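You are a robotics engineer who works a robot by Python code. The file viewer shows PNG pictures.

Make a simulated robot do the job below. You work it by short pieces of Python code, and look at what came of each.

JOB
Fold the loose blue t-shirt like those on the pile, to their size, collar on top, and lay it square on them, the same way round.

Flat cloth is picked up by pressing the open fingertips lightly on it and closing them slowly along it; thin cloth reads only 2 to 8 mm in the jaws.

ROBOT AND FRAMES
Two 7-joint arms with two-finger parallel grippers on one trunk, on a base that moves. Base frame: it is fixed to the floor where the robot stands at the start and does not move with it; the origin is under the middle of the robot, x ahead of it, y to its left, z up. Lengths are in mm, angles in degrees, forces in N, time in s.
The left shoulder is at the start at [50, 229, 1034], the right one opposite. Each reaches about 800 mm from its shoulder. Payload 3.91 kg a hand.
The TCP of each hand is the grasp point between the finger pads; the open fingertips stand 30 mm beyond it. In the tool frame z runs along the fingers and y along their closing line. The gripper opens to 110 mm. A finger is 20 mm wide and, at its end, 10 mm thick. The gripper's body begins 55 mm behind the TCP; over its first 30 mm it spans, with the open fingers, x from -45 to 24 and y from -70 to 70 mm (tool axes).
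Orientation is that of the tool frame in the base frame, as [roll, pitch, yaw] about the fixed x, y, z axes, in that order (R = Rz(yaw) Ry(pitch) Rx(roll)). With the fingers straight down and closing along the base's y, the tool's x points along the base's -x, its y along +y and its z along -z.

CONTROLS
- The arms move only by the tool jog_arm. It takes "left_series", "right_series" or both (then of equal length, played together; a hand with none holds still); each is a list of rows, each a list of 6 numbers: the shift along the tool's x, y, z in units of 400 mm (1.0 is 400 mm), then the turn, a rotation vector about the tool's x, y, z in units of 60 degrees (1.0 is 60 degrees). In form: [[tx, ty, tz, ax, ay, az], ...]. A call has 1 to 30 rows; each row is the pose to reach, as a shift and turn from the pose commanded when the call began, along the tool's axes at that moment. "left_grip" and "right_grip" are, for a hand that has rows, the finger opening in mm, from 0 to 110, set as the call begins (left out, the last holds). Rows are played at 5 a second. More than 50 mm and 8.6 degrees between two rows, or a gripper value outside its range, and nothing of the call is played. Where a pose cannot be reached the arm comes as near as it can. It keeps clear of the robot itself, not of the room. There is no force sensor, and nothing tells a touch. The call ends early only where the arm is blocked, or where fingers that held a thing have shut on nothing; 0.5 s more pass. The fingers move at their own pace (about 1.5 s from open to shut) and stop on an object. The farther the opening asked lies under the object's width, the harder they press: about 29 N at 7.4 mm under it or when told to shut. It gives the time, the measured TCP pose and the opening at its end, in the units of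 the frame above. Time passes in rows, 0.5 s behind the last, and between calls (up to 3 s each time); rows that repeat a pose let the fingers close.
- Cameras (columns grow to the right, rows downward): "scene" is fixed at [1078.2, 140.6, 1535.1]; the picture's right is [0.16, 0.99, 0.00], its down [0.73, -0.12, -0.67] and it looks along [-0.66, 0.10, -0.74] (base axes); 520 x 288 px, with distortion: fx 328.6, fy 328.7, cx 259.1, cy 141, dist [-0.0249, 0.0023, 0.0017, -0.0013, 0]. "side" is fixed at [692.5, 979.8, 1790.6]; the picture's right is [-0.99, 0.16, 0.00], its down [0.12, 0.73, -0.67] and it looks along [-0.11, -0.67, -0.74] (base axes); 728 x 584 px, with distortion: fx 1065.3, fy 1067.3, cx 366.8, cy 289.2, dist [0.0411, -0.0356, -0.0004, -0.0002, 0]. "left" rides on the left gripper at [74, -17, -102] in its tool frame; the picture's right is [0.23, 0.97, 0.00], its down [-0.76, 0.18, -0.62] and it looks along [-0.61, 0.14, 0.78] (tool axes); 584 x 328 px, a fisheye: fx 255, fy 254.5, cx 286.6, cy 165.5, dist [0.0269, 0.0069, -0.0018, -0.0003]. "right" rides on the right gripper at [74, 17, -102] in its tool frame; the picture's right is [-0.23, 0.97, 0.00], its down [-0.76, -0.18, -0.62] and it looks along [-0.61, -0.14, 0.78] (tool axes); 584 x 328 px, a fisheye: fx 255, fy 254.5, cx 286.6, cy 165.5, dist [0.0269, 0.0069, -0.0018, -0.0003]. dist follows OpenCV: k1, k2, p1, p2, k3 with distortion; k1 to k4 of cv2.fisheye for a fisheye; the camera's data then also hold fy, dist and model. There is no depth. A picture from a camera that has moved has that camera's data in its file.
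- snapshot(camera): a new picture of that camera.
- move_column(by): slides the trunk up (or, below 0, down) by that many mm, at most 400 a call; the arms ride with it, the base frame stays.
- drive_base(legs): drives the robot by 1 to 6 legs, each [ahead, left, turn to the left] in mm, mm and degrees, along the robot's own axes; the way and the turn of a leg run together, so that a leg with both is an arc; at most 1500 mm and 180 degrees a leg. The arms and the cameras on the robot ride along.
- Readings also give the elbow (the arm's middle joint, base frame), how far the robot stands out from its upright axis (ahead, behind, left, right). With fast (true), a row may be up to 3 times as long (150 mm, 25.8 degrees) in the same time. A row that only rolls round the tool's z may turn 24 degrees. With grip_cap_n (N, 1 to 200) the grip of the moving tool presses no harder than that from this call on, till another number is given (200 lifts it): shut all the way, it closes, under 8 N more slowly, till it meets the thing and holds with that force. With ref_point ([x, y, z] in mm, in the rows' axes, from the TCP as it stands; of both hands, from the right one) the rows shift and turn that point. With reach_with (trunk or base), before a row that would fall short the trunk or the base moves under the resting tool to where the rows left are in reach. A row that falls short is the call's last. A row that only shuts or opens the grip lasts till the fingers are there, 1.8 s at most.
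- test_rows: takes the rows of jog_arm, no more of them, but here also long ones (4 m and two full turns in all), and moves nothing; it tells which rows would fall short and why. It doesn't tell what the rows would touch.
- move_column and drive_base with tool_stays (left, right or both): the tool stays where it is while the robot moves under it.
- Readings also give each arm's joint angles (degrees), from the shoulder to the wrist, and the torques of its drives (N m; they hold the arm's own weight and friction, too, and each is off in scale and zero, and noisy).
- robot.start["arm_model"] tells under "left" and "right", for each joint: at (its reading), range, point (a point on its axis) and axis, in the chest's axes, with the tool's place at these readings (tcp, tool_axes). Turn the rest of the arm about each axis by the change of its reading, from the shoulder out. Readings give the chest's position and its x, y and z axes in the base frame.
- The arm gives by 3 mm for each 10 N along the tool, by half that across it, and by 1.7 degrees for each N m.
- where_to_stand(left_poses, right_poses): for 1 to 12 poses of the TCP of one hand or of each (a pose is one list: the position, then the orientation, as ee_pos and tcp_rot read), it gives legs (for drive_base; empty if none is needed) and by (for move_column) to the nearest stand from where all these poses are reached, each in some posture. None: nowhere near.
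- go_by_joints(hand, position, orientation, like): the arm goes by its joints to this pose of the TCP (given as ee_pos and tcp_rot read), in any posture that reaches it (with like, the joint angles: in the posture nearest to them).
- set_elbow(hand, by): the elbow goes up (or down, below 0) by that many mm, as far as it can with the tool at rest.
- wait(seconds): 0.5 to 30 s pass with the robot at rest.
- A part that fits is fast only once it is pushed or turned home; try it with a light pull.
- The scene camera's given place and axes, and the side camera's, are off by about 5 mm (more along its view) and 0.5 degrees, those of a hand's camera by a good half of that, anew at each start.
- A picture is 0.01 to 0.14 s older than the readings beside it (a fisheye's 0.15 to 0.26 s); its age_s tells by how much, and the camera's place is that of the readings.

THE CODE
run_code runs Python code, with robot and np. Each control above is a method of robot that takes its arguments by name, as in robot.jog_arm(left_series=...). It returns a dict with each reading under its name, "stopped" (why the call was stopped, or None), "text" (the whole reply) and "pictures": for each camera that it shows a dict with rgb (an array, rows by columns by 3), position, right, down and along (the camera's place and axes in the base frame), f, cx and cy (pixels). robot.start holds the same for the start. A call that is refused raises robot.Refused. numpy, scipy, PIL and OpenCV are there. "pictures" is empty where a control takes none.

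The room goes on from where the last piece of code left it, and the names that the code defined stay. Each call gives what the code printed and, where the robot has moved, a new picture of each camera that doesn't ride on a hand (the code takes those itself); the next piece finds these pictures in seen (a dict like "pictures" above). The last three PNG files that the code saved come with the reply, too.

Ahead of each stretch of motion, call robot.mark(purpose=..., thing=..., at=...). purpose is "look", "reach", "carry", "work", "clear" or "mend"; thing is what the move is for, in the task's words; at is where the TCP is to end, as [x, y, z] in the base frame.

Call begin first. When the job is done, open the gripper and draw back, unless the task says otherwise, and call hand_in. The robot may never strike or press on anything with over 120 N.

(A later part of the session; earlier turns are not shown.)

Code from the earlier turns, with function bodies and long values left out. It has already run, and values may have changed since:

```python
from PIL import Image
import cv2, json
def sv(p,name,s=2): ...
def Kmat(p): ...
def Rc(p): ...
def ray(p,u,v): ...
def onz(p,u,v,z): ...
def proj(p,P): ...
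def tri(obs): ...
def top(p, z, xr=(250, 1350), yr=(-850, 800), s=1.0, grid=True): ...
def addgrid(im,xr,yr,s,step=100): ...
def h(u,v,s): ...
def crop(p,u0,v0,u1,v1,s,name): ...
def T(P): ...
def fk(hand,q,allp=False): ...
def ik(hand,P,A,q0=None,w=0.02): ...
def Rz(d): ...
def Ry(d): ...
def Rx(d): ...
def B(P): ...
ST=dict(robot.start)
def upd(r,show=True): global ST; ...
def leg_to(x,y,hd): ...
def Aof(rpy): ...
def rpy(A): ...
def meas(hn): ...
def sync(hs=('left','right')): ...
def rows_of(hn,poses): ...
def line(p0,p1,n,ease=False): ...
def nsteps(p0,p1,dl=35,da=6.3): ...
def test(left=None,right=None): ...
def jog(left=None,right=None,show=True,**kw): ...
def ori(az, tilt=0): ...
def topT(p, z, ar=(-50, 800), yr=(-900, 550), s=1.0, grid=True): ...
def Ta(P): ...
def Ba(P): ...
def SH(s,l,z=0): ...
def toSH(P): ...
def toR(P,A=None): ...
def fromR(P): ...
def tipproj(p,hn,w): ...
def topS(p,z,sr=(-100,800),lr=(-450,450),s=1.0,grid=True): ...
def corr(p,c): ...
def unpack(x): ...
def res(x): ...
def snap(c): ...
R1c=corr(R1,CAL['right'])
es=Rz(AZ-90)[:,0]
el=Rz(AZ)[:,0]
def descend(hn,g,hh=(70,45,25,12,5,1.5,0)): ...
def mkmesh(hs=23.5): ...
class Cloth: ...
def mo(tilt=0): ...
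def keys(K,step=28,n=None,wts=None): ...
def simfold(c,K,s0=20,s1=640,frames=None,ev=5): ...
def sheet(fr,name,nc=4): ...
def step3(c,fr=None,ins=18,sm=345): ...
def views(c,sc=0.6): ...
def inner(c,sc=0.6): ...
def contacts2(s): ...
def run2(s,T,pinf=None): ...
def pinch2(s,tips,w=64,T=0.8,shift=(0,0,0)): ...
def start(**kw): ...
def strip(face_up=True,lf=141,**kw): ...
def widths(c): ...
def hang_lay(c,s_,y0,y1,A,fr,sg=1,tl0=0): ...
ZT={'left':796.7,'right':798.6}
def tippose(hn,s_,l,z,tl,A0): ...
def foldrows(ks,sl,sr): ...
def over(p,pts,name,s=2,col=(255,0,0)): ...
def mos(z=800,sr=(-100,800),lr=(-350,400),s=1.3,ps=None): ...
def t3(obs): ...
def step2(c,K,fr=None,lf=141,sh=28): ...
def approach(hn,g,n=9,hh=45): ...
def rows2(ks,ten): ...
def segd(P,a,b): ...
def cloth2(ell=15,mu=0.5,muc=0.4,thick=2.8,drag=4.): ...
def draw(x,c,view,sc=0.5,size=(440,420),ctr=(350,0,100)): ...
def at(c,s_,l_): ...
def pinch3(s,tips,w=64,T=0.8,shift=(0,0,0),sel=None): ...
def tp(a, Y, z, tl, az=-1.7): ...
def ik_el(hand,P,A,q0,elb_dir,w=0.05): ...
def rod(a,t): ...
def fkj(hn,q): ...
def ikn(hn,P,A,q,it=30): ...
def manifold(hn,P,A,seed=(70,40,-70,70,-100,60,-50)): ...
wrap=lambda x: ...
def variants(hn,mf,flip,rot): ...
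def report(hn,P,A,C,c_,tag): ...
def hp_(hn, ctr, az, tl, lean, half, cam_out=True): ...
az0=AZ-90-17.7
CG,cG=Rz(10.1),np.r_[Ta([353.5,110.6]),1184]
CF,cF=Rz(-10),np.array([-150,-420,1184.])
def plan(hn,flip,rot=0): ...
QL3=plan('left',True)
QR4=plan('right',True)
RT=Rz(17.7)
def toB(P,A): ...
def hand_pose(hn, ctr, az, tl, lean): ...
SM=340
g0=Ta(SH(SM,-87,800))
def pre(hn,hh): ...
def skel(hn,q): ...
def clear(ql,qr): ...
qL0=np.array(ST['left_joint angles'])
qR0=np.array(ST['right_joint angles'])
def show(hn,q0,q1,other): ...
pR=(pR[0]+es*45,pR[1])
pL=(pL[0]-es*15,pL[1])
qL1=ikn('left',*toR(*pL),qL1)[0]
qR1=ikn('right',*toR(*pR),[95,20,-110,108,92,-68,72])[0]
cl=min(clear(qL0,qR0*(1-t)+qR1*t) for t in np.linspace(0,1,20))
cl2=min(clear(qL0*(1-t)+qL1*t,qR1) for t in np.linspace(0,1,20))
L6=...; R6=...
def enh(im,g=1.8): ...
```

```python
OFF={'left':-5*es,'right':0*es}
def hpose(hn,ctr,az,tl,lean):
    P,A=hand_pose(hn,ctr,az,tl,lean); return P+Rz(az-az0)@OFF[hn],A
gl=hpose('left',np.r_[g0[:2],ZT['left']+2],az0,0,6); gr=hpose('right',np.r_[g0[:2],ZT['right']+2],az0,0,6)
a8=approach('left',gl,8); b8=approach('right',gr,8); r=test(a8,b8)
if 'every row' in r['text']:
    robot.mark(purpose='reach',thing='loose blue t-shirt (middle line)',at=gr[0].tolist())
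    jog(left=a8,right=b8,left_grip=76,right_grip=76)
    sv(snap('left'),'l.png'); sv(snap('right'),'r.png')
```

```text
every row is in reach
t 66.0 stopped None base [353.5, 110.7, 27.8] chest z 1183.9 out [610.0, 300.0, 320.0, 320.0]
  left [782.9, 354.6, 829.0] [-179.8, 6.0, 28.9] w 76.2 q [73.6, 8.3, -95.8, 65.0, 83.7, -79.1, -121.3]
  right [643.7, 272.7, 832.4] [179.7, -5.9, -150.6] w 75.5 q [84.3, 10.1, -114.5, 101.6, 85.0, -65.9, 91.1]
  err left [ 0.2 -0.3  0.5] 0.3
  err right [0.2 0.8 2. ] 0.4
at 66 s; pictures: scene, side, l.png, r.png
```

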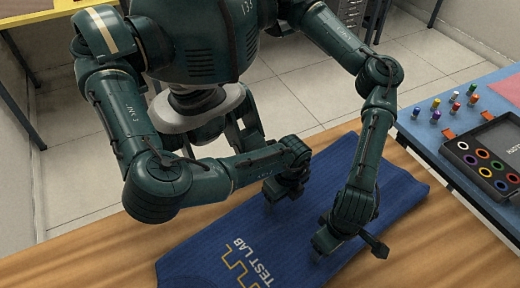

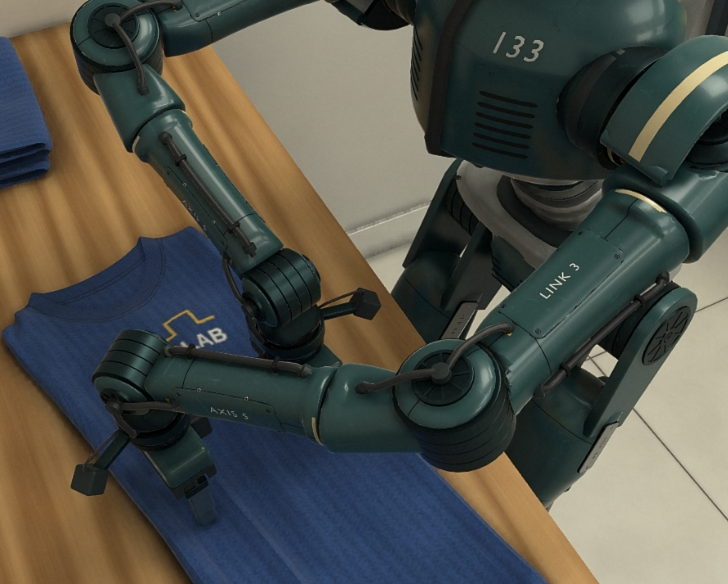

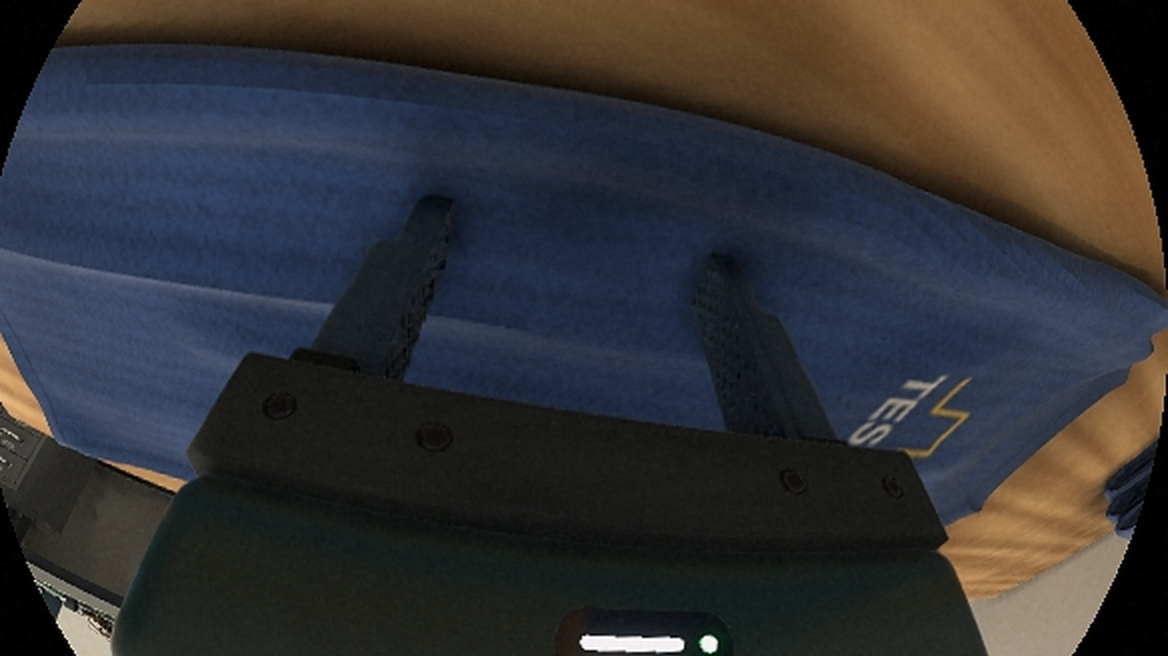

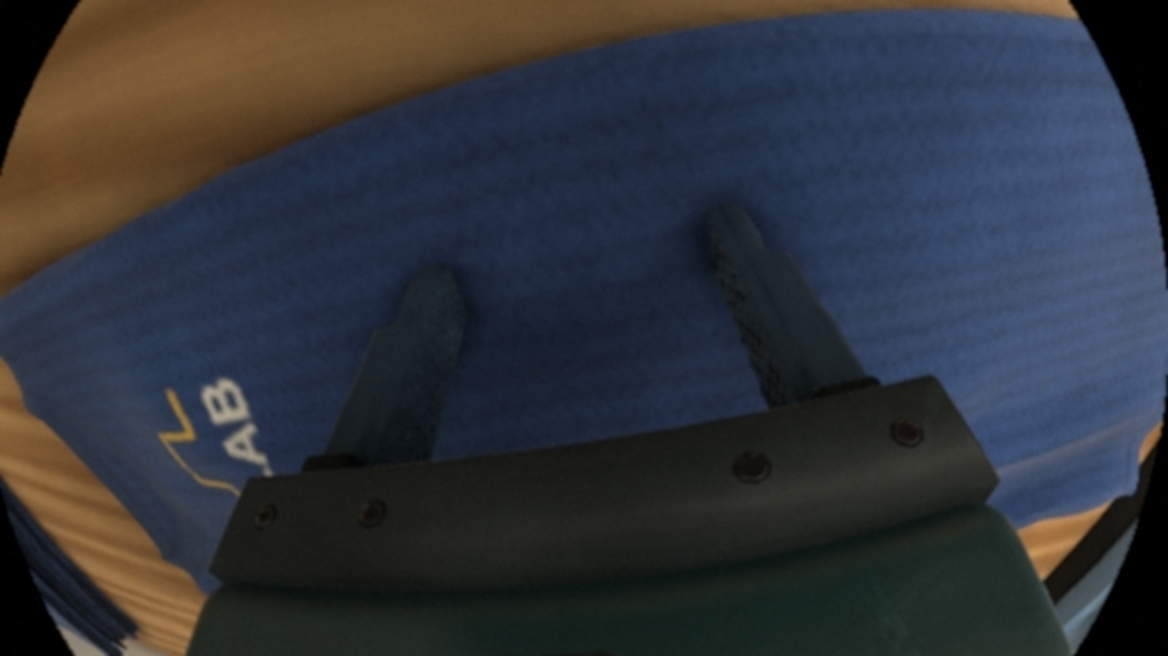

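```python
gl=(gl[0]-[0,0,2.6],gl[1]); gr=(gr[0]-[0,0,0.6],gr[1])
jog(left=[gl],right=[gr])
if (meas('left')[0]-gl[0])[2]<1.5:
    gl=(gl[0]-[0,0,2.2],gl[1]); jog(left=[gl])
jog(left=[gl],right=[gr],left_grip=0,right_grip=0)
sv(snap('left'),'l.png'); sv(snap('right'),'r.png')
```

```text
t 66.5 stopped None base [353.5, 110.6, 27.8] chest z 1183.9 out [610.0, 300.0, 320.0, 320.0]
  left [782.9, 354.6, 828.0] [-179.9, 5.9, 28.9] w 76.2 q [73.5, 8.3, -95.8, 64.8, 83.5, -79.0, -121.3]
  right [643.7, 272.5, 832.2] [179.7, -5.8, -150.6] w 75.5 q [84.3, 10.1, -114.6, 101.6, 84.9, -65.8, 91.1]
  err left [ 0.2 -0.3  2.1] 0.2
  err right [0.2 0.6 2.4] 0.5
t 68.6 stopped None base [353.5, 110.7, 27.8] chest z 1183.7 out [610.0, 300.0, 320.0, 320.0]
  left [783.5, 354.4, 828.6] [-179.9, 5.9, 28.9] w 8.5 q [73.5, 8.3, -95.6, 64.9, 83.4, -79.1, -121.3]
  right [642.8, 272.4, 832.2] [179.9, -5.8, -151.0] w 9.6 q [84.1, 10.0, -114.4, 101.6, 84.7, -66.2, 91.7]
  err left [ 0.8 -0.5  2.7] 0.2
  err right [-0.7  0.5  2.4] 0.2
at 69 s; pictures: scene, side, l.png, r.png
```

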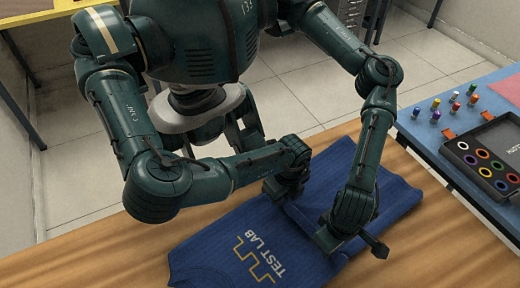

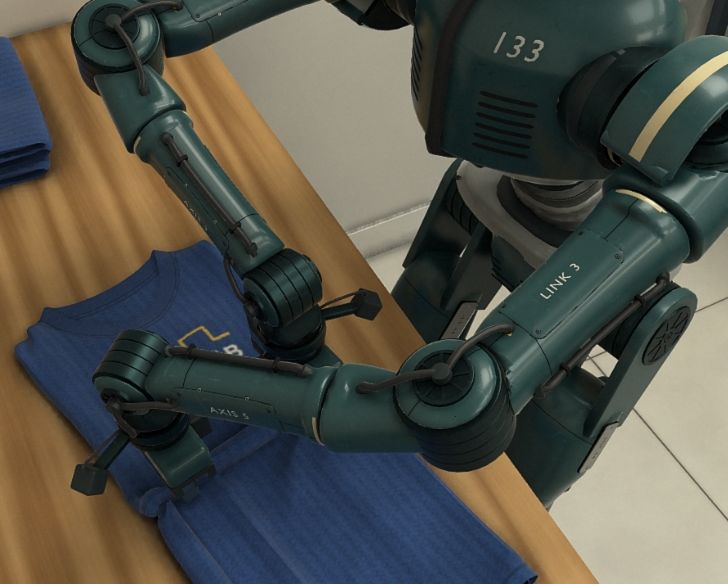

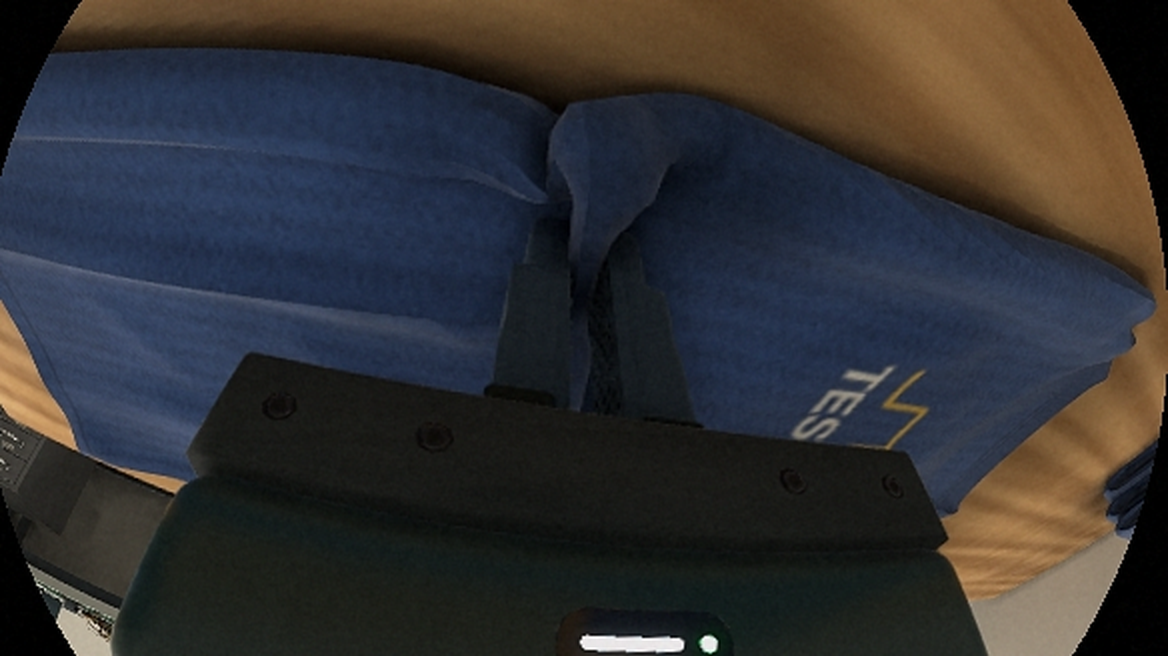

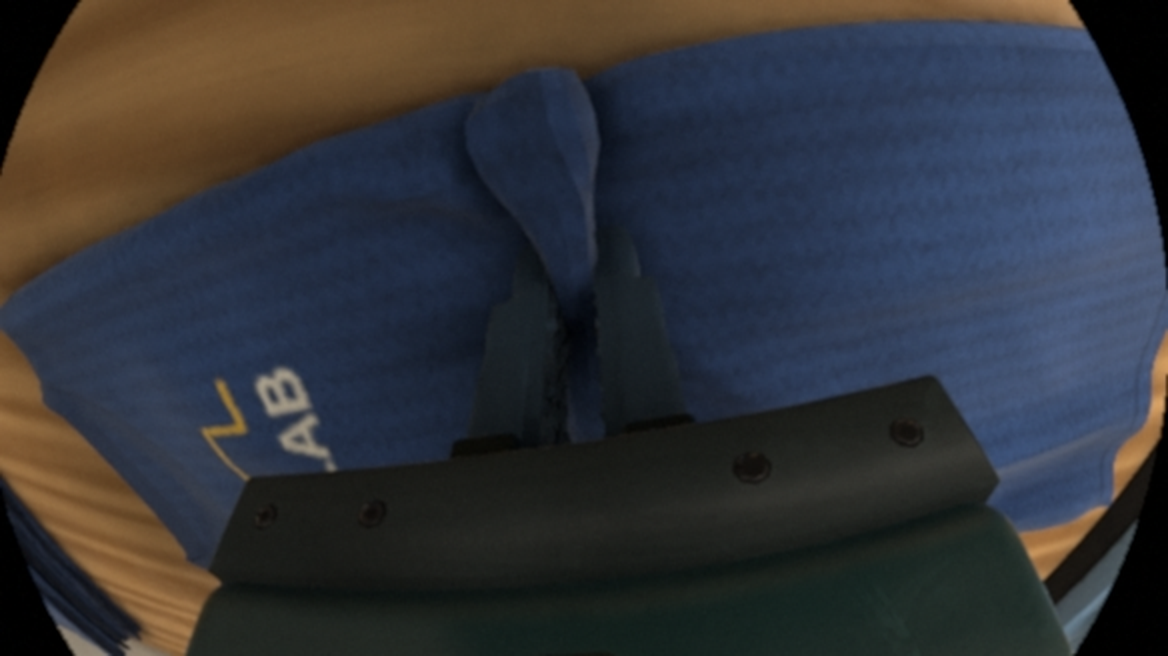

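```python
robot.mark(purpose='work',thing='loose blue t-shirt (fold in half by lifting its middle)',at=(gr[0]+[0,0,350]).tolist())
upd(robot.move_column(by=90)); sync()
def both(K,dz=(-1,1)):
    return [hpose('left',k[:3]+np.array([0,0,dz[0]]),*k[3:]) for k in K],[hpose('right',k[:3]+np.array([0,0,dz[1]]),*k[3:]) for k in K]
z0=meas('right')[0][2]-30; print(z0)
K=keys([np.r_[g0[:2],z0,az0,0,6],np.r_[g0[:2],1020,az0,0,6],np.r_[g0[0]+8,g0[1],1150,az0,0,6]],27)
a9,b9=both(K); r=test(a9,b9)
if 'every row' in r['text']:
    jog(left=a9,right=b9); print(ST['left_elbow'],ST['right_elbow'])
sv(snap('left'),'l.png'); sv(snap('right'),'r.png'); sv(snap('scene'),'s.png',3)
```

```text
t 71.1 stopped the arm was blocked (the scanner: something stands in the trunk's way); the commanded pose is now the measured one base [353.5, 110.7, 27.8] chest z 1238.0 out [610.0, 300.0, 320.0, 320.0]
  left [782.5, 355.1, 881.4] [-179.7, 6.0, 28.9] w 7.8 q [73.9, 8.3, -96.6, 65.0, 84.1, -78.7, -121.1]
  right [643.4, 271.9, 885.3] [-179.9, -6.0, -151.0] w 9.6 q [84.2, 10.0, -114.6, 101.5, 85.0, -66.1, 91.5]
855.3
every row is in reach
t 74.1 stopped None base [353.5, 110.6, 27.8] chest z 1239.1 out [610.0, 300.0, 320.0, 340.0]
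  left [789.8, 358.3, 1179.1] [179.3, 6.0, 29.4] w 7.8 q [100.4, 9.2, -81.7, 66.9, 101.5, -105.5, -117.9]
  right [652.0, 272.8, 1181.2] [-180.0, -6.1, -150.8] w 9.6 q [111.2, 15.6, -88.1, 103.4, 117.7, -92.7, 87.6]
  err left [-0.5  1.   0.3] 0.8
  err right [ 0.9 -1.5  0.4] 0.2
[546.0, 504.1, 1298.1] [787.0, 6.9, 1349.9]
at 76 s; pictures: scene, side, l.png, r.png, s.png
```

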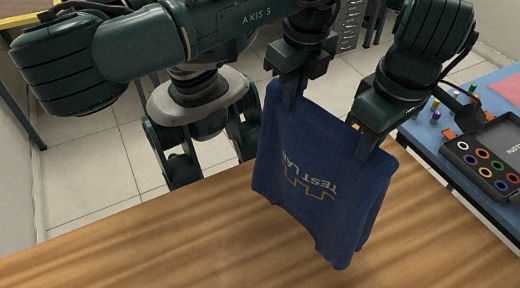

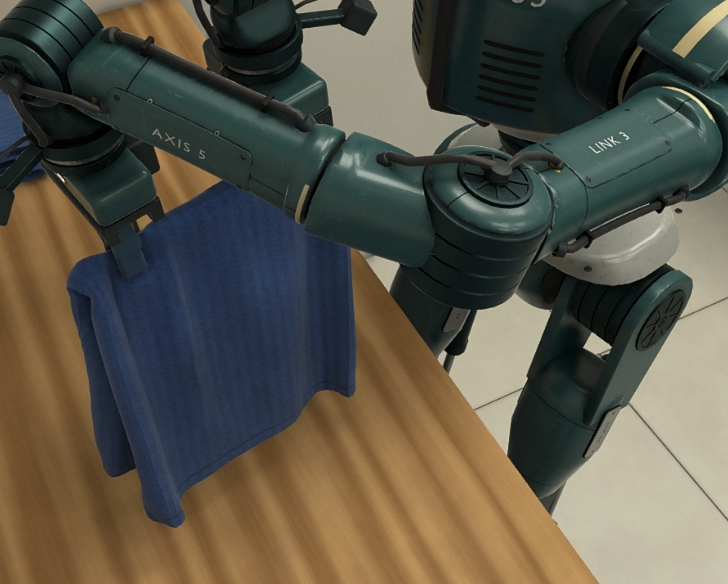

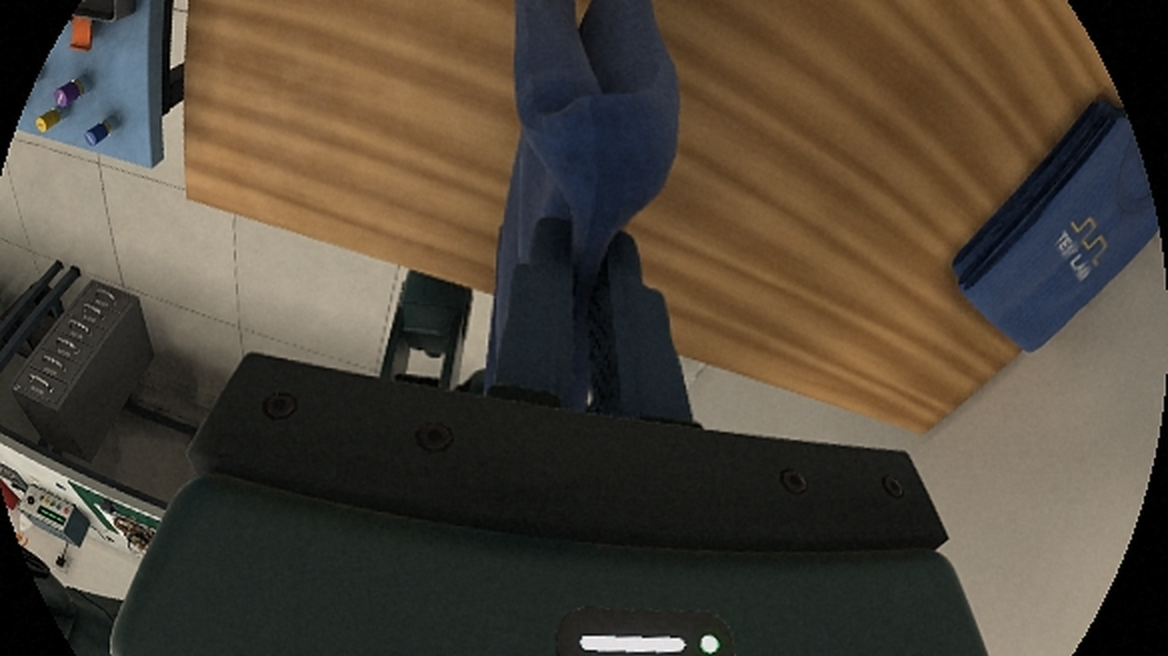

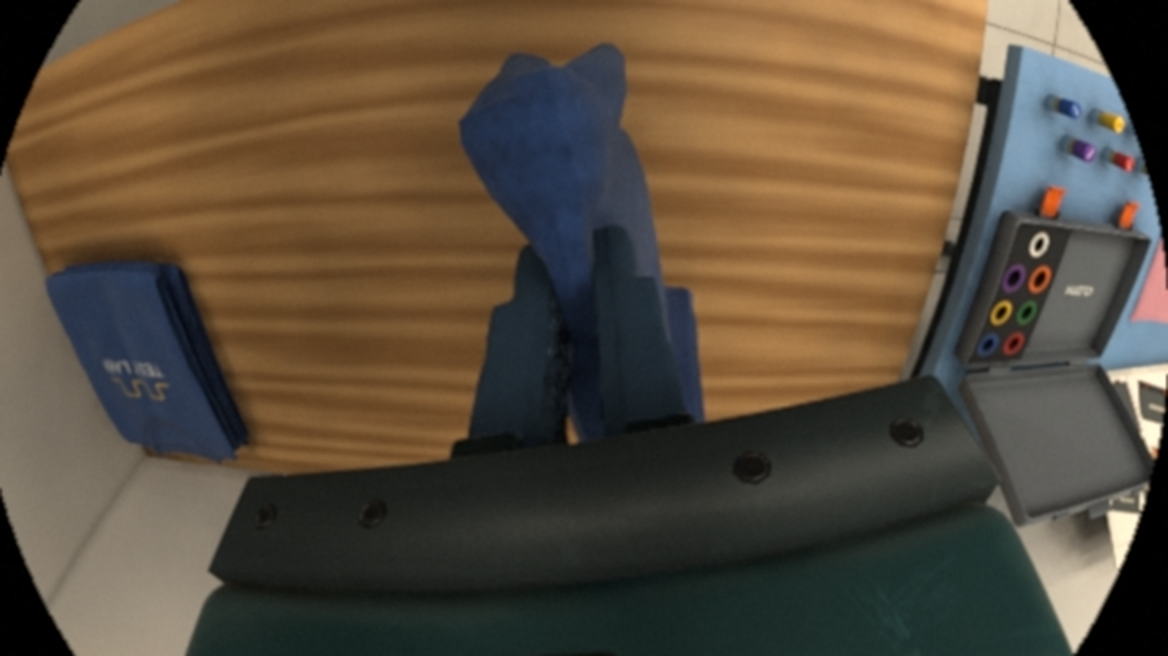

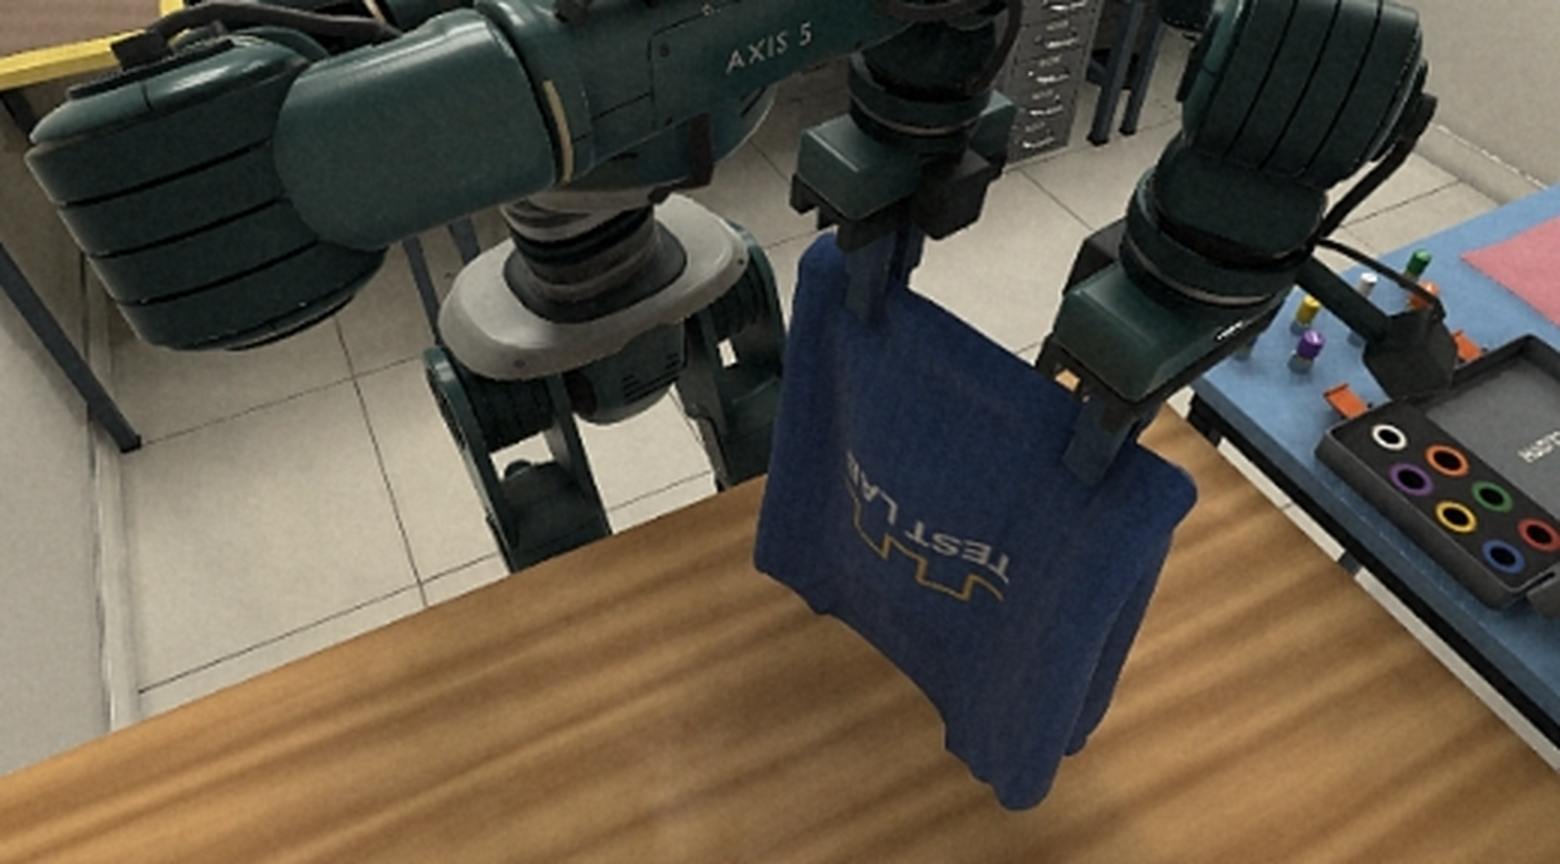

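```python
L7=snap('left'); R7=snap('right'); D7=snap('side'); S7=snap('scene')
def plane_view(p,P0,ux,uz,xr_=(-200,200),zr=(780,1220),s=1.3):
    xs=np.arange(xr_[0],xr_[1],1/s); zs=np.arange(zr[1],zr[0],-1/s); Z,X=np.meshgrid(zs,xs,indexing='ij')
    uv=proj(p,np.r_[P0[:2],0]+X[...,None]*ux+Z[...,None]*uz).astype(np.float32)
    return addgrid(enh(cv2.remap(p['rgb'],uv[...,0],uv[...,1],cv2.INTER_CUBIC),1.5),zr,(-xr_[1],-xr_[0]),s,50)
c0_=Ba(np.r_[g0[0]+8,g0[1],0]); ez=np.array([0,0,1.])
Image.fromarray(np.hstack([plane_view(S7,c0_+12*es,el,ez),plane_view(D7,c0_-12*es,el,ez)])).save('a.png')
Image.fromarray(np.hstack([enh(topT(p,843,(250,700),(-830,-400),1.2),1.5) for p in (R1c,L7,R7)])).save('b.png')
for nm,a,b in [('left thigh top',(240,126),(578,368)),('right thigh top',(177,160),(450,255))]:
    X,e=tri([(S7,*a),(D7,*b)]); print(nm,Ta(X).round(),e)
print(ST['trunk travel left (down, up)'])
```

```text
left thigh top [-184.  107.  737.] [5.2, 5.2]
right thigh top [-134. -129.  741.] [4.1, 4.1]
[-460.0, 43.0]
at 76 s; pictures: a.png, b.png
```

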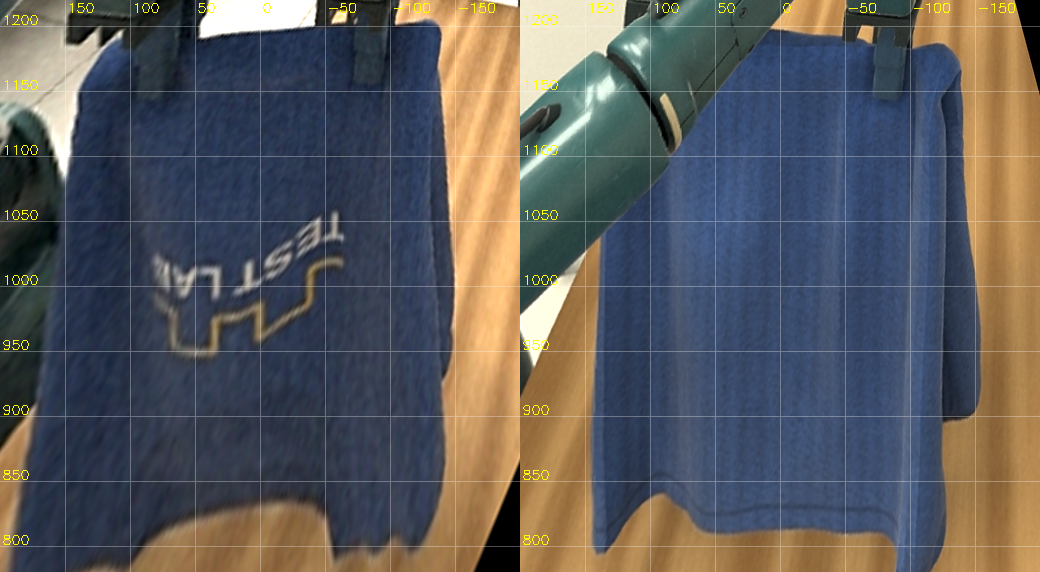

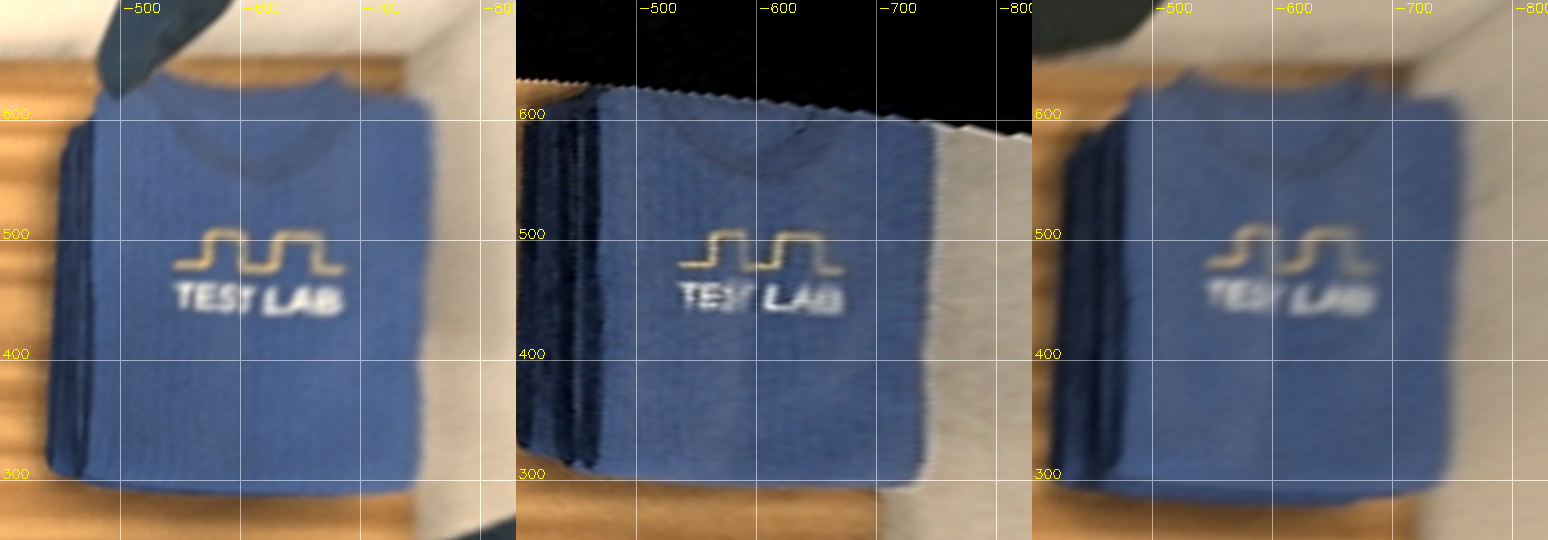

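```python
cg=np.r_[(CG@np.array([550,-95,0])+cG)[:2],1212]; p0=np.array([g0[0]+8,g0[1],1150])
K=keys([np.r_[p0,az0,0,6],np.r_[p0*0.75+cg*0.25+[0,0,12],az0+30,12,7],np.r_[p0*0.35+cg*0.65+[0,0,10],az0+67,38,9],np.r_[cg,18.4,64,10]],n=20,wts=[1,1,1,4,4,0])
a10,b10=both(K); r=test(a10,b10)
if 'every row' in r['text']:
    robot.mark(purpose='carry',thing='folded blue t-shirt',at=Ba([317,-685,885]).tolist())
    jog(left=a10,right=b10); print(Ta(ST['left_elbow']).round(),Ta(ST['right_elbow']).round())
sv(snap('left'),'l.png'); sv(snap('right'),'r.png')
```

```text
every row is in reach
t 80.1 stopped None base [353.5, 110.6, 27.8] chest z 1238.8 out [570.0, 300.0, 350.0, 500.0]
  left [805.8, 338.2, 1224.2] [115.6, 4.6, 117.2] w 7.0 q [103.2, 17.0, -89.9, 112.8, 38.8, -91.9, 7.3]
  right [907.1, 208.1, 1224.4] [-115.6, -4.2, -62.7] w 8.1 q [125.5, 44.5, -116.6, 123.0, 43.5, -69.1, 0.3]
  err left [-0.5  1.6  0.2] 0.3
  err right [ 1.3 -0.5 -1.6] 0.3
[ 130.  353. 1308.] [ 163. -387. 1367.]
at 82 s; pictures: scene, side, l.png, r.png
```

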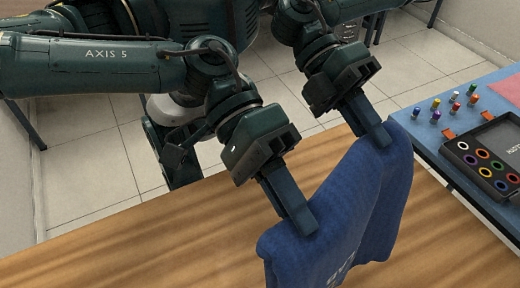

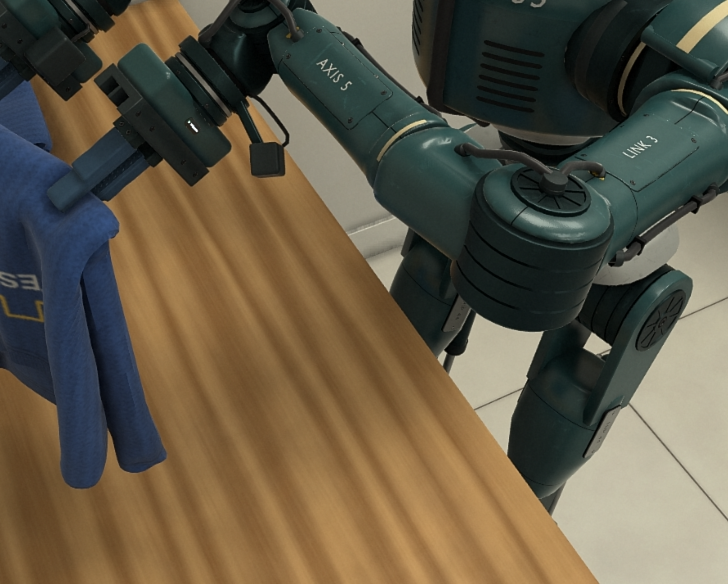

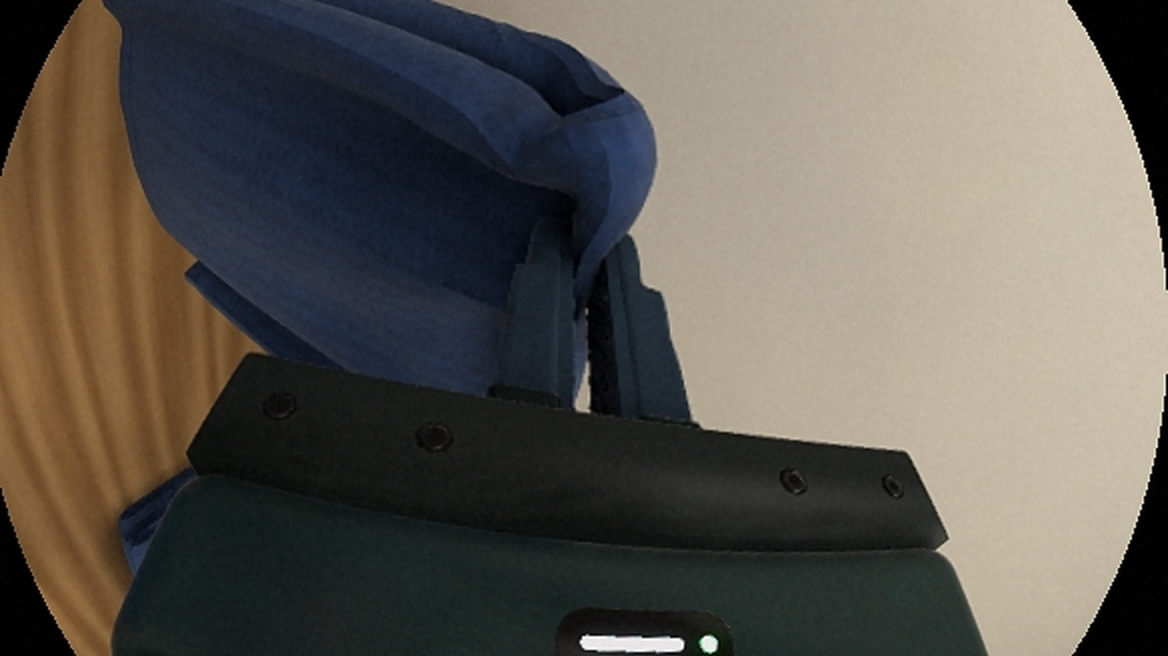

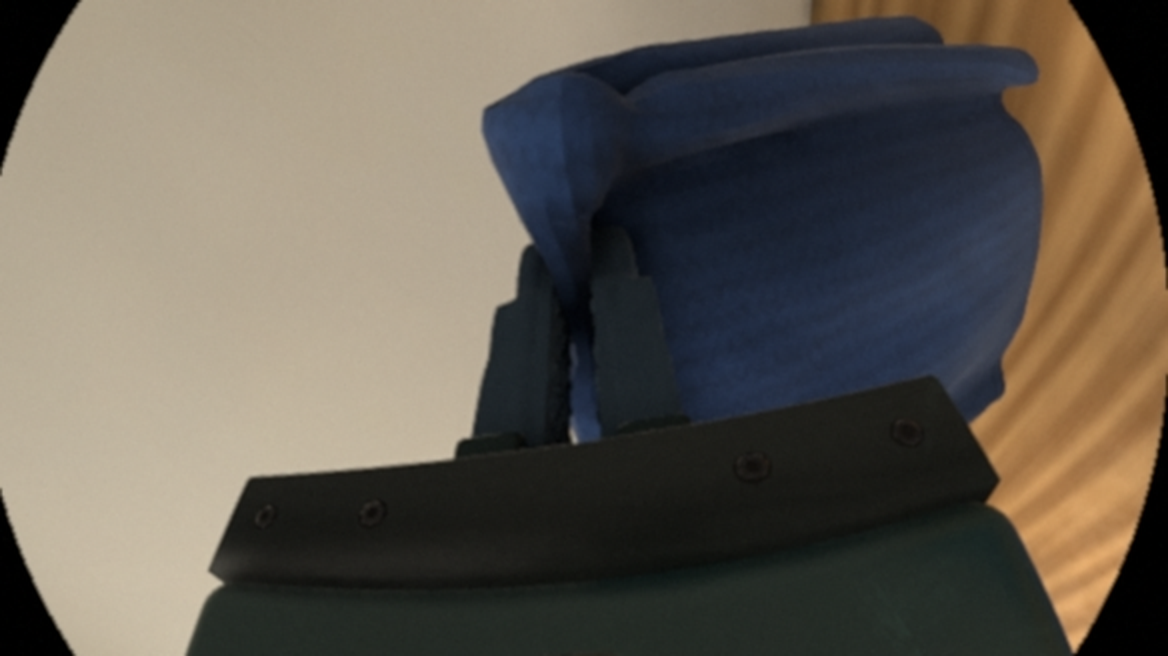

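```python
cF=np.array([-150,-420,ST['chest position'][2]])
P,A=toR(*meas('right')); v=variants('right',manifold('right',P,A,ST['right_joint angles']),True,0)
v.sort(key=lambda t:t[1][2])
for q,e in v[:24]: print(q.round().astype(int),(CF@e+cF).round())
KB=keys([np.r_[(CF@np.array([550,-95,0])+cF)[:2],1212,-1.7,64,10],(645,-617,1205,-1.7,76,13),(600,-616,1140,-1.7,72,13),(470,-612,1010,-1.7,62,10),(317,-607,865,-1.7,48,7)],n=12,wts=[1,1,1,0,1,0])
for k in KB:
    o=[]
    for hn in ('left','right'):
        P,A=hp_(hn,k[:3],*k[3:],84 if hn=='left' else 78); v=variants(hn,manifold(hn,CF.T@(P-cF),CF.T@A),True,0); E=np.array([CF@e+cF for q,e in v]); o.append((len(v),E[:,1].min().round(),E[:,1].max().round(),E[:,2].min().round()) if v else None)
    print(k.round(),o,'cam',(P+A@[103,22,-116]).round())
```

```text
[  41   -8   -9  123  -13 -101  -91] [  81. -646. 1022.]
[  42   -5  -10  123  -11 -102  -88] [  82. -661. 1022.]
[  41  -11   -7  123  -16 -100  -94] [  81. -631. 1022.]
[  42   -2  -12  123   -9 -102  -85] [  82. -676. 1023.]
[ 41 -14  -5 123 -18 -99 -97] [  80. -615. 1024.]
[  43    0  -14  123   -7 -102  -82] [  82. -691. 1025.]
[  40  -17   -4  123  -20  -98 -100] [  79. -600. 1026.]
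[  44    3  -15  123   -5 -103  -79] [  82. -706. 1028.]
[  40  -20   -2  123  -21  -97 -103] [  78. -585. 1029.]
[  45    6  -17  123   -3 -103  -76] [  82. -720. 1032.]
[  45    9  -19  123   -1 -103  -73] [  81. -734. 1036.]
[  46   11  -21  123    2 -103  -70] [  81. -748. 1042.]
[  47   14  -22  123    4 -103  -67] [  80. -761. 1048.]
[  49   17  -24  123    6 -103  -64] [  79. -774. 1054.]
[  50   19  -26  123    8 -102  -61] [  77. -787. 1062.]
[  51   22  -28  123   10 -102  -58] [  76. -799. 1070.]
[  53   24  -31  123   12 -101  -56] [  75. -810. 1078.]
[  54   26  -33  123   14 -101  -53] [  73. -821. 1087.]
[  56   28  -35  123   16 -100  -50] [  71. -831. 1097.]
[ 58  31 -38 123  18 -99 -47] [  70. -841. 1107.]
[ 60  33 -40 123  20 -98 -45] [  68. -850. 1117.]
[ 62  35 -43 123  21 -97 -42] [  66. -858. 1127.]
[ 64  36 -46 123  23 -96 -40] [  64. -865. 1138.]
[ 66  38 -48 123  24 -95 -37] [  62. -872. 1149.]
[ 464. -612. 1212.   -2.   69.   11.] [(47, np.float64(-350.0), np.float64(-180.0), np.float64(1052.0)), (51, np.float64(-876.0), np.float64(-595.0), np.float64(1039.0))] cam [ 300. -758. 1251.]
[ 544. -614. 1211.   -2.   72.   12.] [(43, np.float64(-350.0), np.float64(-194.0), np.float64(1077.0)), (48, np.float64(-837.0), np.float64(-601.0), np.float64(1070.0))] cam [ 377. -758. 1240.]
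[ 605. -616. 1210.   -2.   75.   12.] [(42, np.float64(-355.0), np.float64(-220.0), np.float64(1109.0)), (46, np.float64(-792.0), np.float64(-600.0), np.float64(1108.0))] cam [ 436. -758. 1232.]
[ 639. -617. 1207.   -2.   76.   13.] [(41, np.float64(-353.0), np.float64(-243.0), np.float64(1136.0)), (44, np.float64(-755.0), np.float64(-610.0), np.float64(1141.0))] cam [ 469. -758. 1226.]
[ 636. -617. 1191.   -2.   75.   13.] [(41, np.float64(-355.0), np.float64(-241.0), np.float64(1125.0)), (45, np.float64(-758.0), np.float64(-606.0), np.float64(1130.0))] cam [ 466. -757. 1212.]
[ 585. -616. 1123.   -2.   71.   13.] [(42, np.float64(-350.0), np.float64(-210.0), np.float64(1061.0)), (46, np.float64(-803.0), np.float64(-600.0), np.float64(1059.0))] cam [ 418. -756. 1156.]
[ 534. -614. 1070.   -2.   67.   12.] [(43, np.float64(-341.0), np.float64(-195.0), np.float64(1018.0)), (48, np.float64(-835.0), np.float64(-590.0), np.float64(1011.0))] cam [ 370. -758. 1114.]
[ 481. -612. 1021.   -2.   63.   10.] [(44, np.float64(-338.0), np.float64(-189.0), np.float64(986.0)), (49, np.float64(-860.0), np.float64(-585.0), np.float64(975.0))] cam [ 322. -761. 1075.]
[ 433. -611.  974.   -2.   59.    9.] [(45, np.float64(-331.0), np.float64(-188.0), np.float64(965.0)), (50, np.float64(-875.0), np.float64(-581.0), np.float64(951.0))] cam [ 279. -763. 1038.]
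[ 389. -609.  932.   -2.   55.    8.] [(45, np.float64(-321.0), np.float64(-188.0), np.float64(950.0)), (52, np.float64(-886.0), np.float64(-564.0), np.float64(937.0))] cam [ 241. -764. 1006.]
[ 350. -608.  895.   -2.   51.    8.] [(45, np.float64(-318.0), np.float64(-189.0), np.float64(941.0)), (52, np.float64(-892.0), np.float64(-561.0), np.float64(930.0))] cam [ 208. -765.  977.]
[ 317. -607.  865.   -2.   48.    7.] [(46, np.float64(-329.0), np.float64(-191.0), np.float64(936.0)), (52, np.float64(-896.0), np.float64(-558.0), np.float64(928.0))] cam [ 180. -765.  954.]
at 82 s; pictures: none, as the robot has not moved
```

```python
robot.mark(purpose='carry',thing='folded blue t-shirt',at=Ba([317,-685,885]).tolist())
r=upd(robot.set_elbow(hand='right',by=-340)); print(r['text'][:200]); eR=CF@toR(np.array(ST['right_elbow']))+cF; print('elbow at the new stand',eR.round())
if eR[1]>-725:
    tb=Ba([-150,-415]); lg=leg_to(tb[0],tb[1],7.7); print(lg)
    r=upd(robot.drive_base(legs=[lg])); sync()
    print(Ta(ST['robot x, y, heading'][:2]),Ta(ST['left_ee_pos']).round(),Ta(ST['right_ee_pos']).round(),Ta(ST['right_elbow']).round())
L8=snap('left'); R8=snap('right'); sv(L8,'l.png'); sv(R8,'r.png')
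```

```text
t 84.7 stopped None base [353.5, 110.6, 27.8] chest z 1239.8 out [570.0, 300.0, 350.0, 310.0]
  left [805.9, 338.1, 1224.1] [115.7, 4.6, 117.1] w 7.0 q [103.1, 17.0, -90.0, 112.8, 38.8, -91.8, 7.4]
  right [907.2, 208.3, 1224.2] [-115.8, -4.2, -62.7] w 8.1 q [44.4, 5.9, -17.1, 122.9, -2.8, -103.0, -76.2]
time: 84.7
left_ee_pos: [805.9, 338.1, 1224.1]
left_tcp_rot: [115.7, 4.6, 117.1]
left_width: 7.0
left_joint angles: [103.1, 17.0, -90.0, 112.8, 38.8, -91.8, 7.4]
left_joint torques: [10.32, 1.17, 6.31
elbow at the new stand [  82. -719. 1032.]
[6.279947175005563, -415.01916825993084, -20.1]
t 89.5 stopped None base [484.5, -279.3, 6.7] chest z 1239.8 out [570.0, 300.0, 350.0, 310.0]
  left [985.9, -226.7, 1223.7] [115.7, 4.6, 96.1] w 7.0 q [103.1, 17.0, -90.0, 112.8, 38.7, -91.8, 7.5]
  right [1034.5, -384.3, 1224.1] [-115.7, -4.4, -83.6] w 8.1 q [44.4, 6.1, -17.1, 122.9, -2.5, -102.9, -76.1]
[-150.35194625 -413.38236973] [ 343. -516. 1224.] [ 342. -681. 1224.] [  76. -716. 1033.]
at 91 s; pictures: scene, side, l.png, r.png
```

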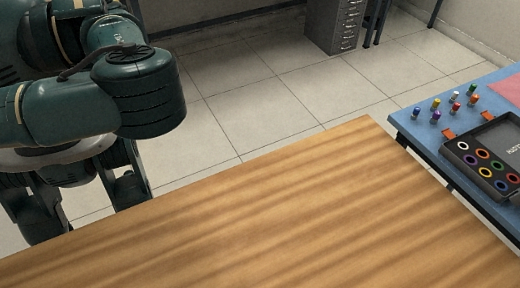

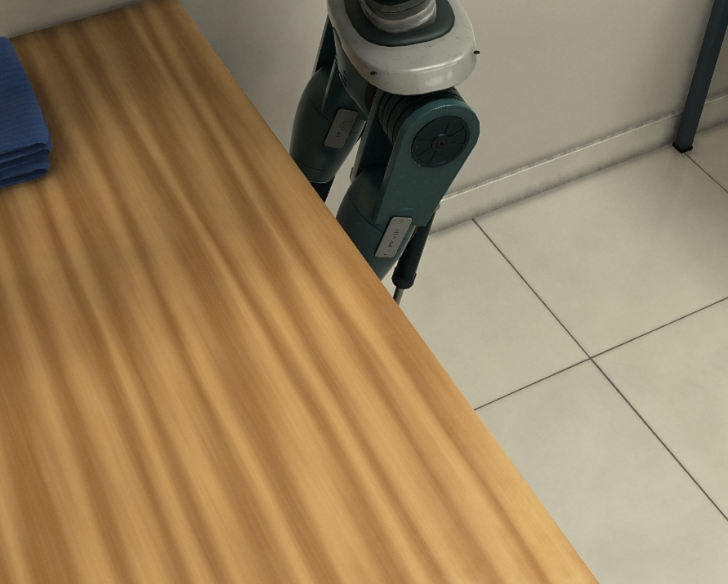

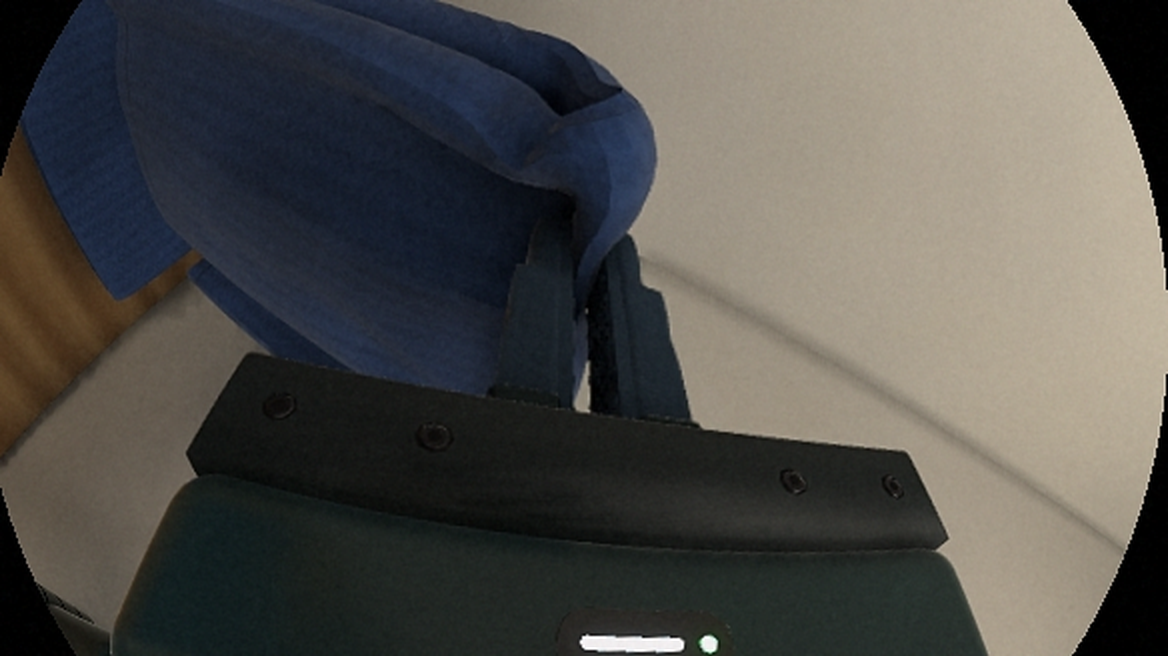

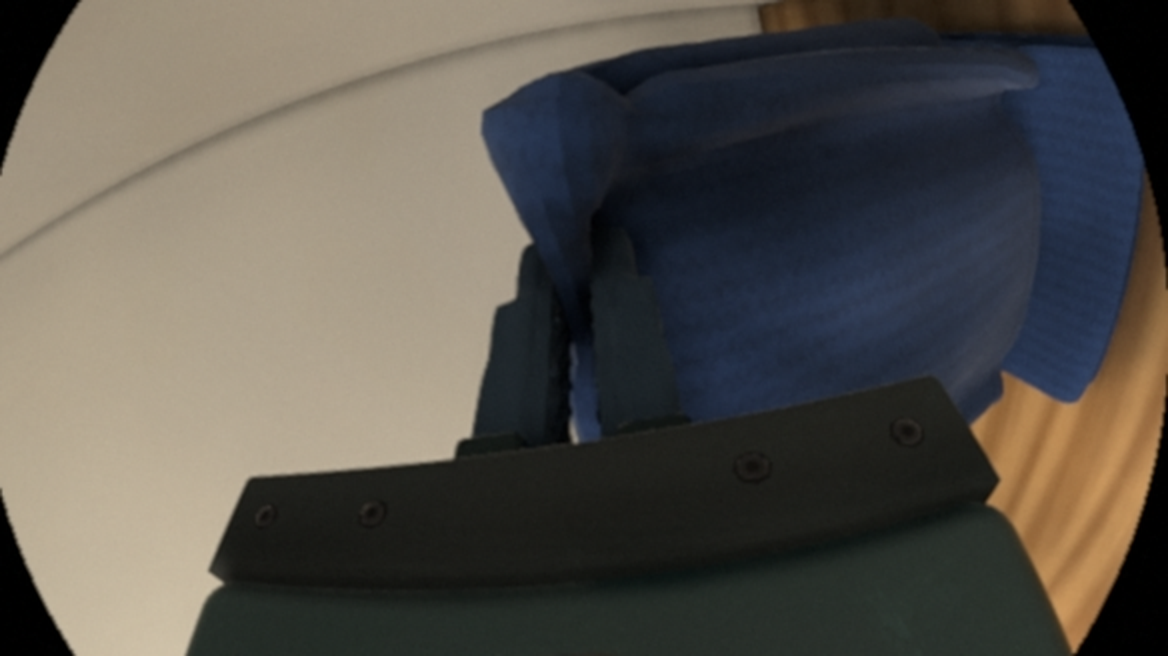

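```python
print(Ta(L8['position']).round(),Ta(R8['position']).round())
Image.fromarray(np.hstack([enh(topT(p,843,(200,760),(-850,-400),1.5),1.7) for p in (L8,R8)])).save('b.png')
print('table corner',Ta(onz(R8,*h(760,4,2),795)).round(),'table edge',Ta(onz(L8,*h(3,460,2),795)).round(),Ta(onz(L8,*h(190,276,2),795)).round())
# wall corner: a vertical line seen by both cameras
def vline(p,uvs):
    d=np.array([RT.T@ray(p,*h(u,v,2)) for u,v in uvs]); return Ta(p['position'])[:2],(d[:,:2]/np.linalg.norm(d[:,:2],axis=1,keepdims=True))
o1,d1=vline(L8,[(700,287),(900,395),(1100,530)]); o2,d2=vline(R8,[(10,252),(200,148),(450,55),(700,7)]); o3,d3=vline(R1c,[(697,350),(710,405)]); o4,d4=vline(R7,[(110,500),(55,590)])
M=np.zeros((2,2)); b=np.zeros(2)
for o,d in ((o1,d1),(o2,d2),(o3,d3),(o4,d4)):
    print(np.degrees(np.arctan2(d[:,1],d[:,0])).round(1)); d=d.mean(0); Pm=np.eye(2)-np.outer(d,d)/(d@d); M+=Pm; b+=Pm@o
print('wall corner',np.linalg.solve(M,b).round())
for nm,a,b in [('hem right corner',(190,272),(1030,70)),('hem left corner',(108,2),(1002,385))]:
    X,e=tri([(L8,*h(*a,2)),(R8,*h(*b,2))]); print(nm,Ta(X).round(),e)
```

```text
[ 259. -422. 1245.] [ 237. -732. 1259.]
table corner [ 704. -802.  795.] table edge [ 104. -817.  795.] [ 381. -804.  795.]
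[-39.4 -38.6 -38.7]
[-8.1 -7.8 -8.2 -8.7]
[-52.1 -52. ]
[-55.9 -55.5]
wall corner [ 705. -795.]
hem right corner [ 358. -716.  895.] [2.5, 2.5]
hem left corner [ 358. -490.  907.] [0.6, 0.6]
at 91 s; pictures: b.png
```

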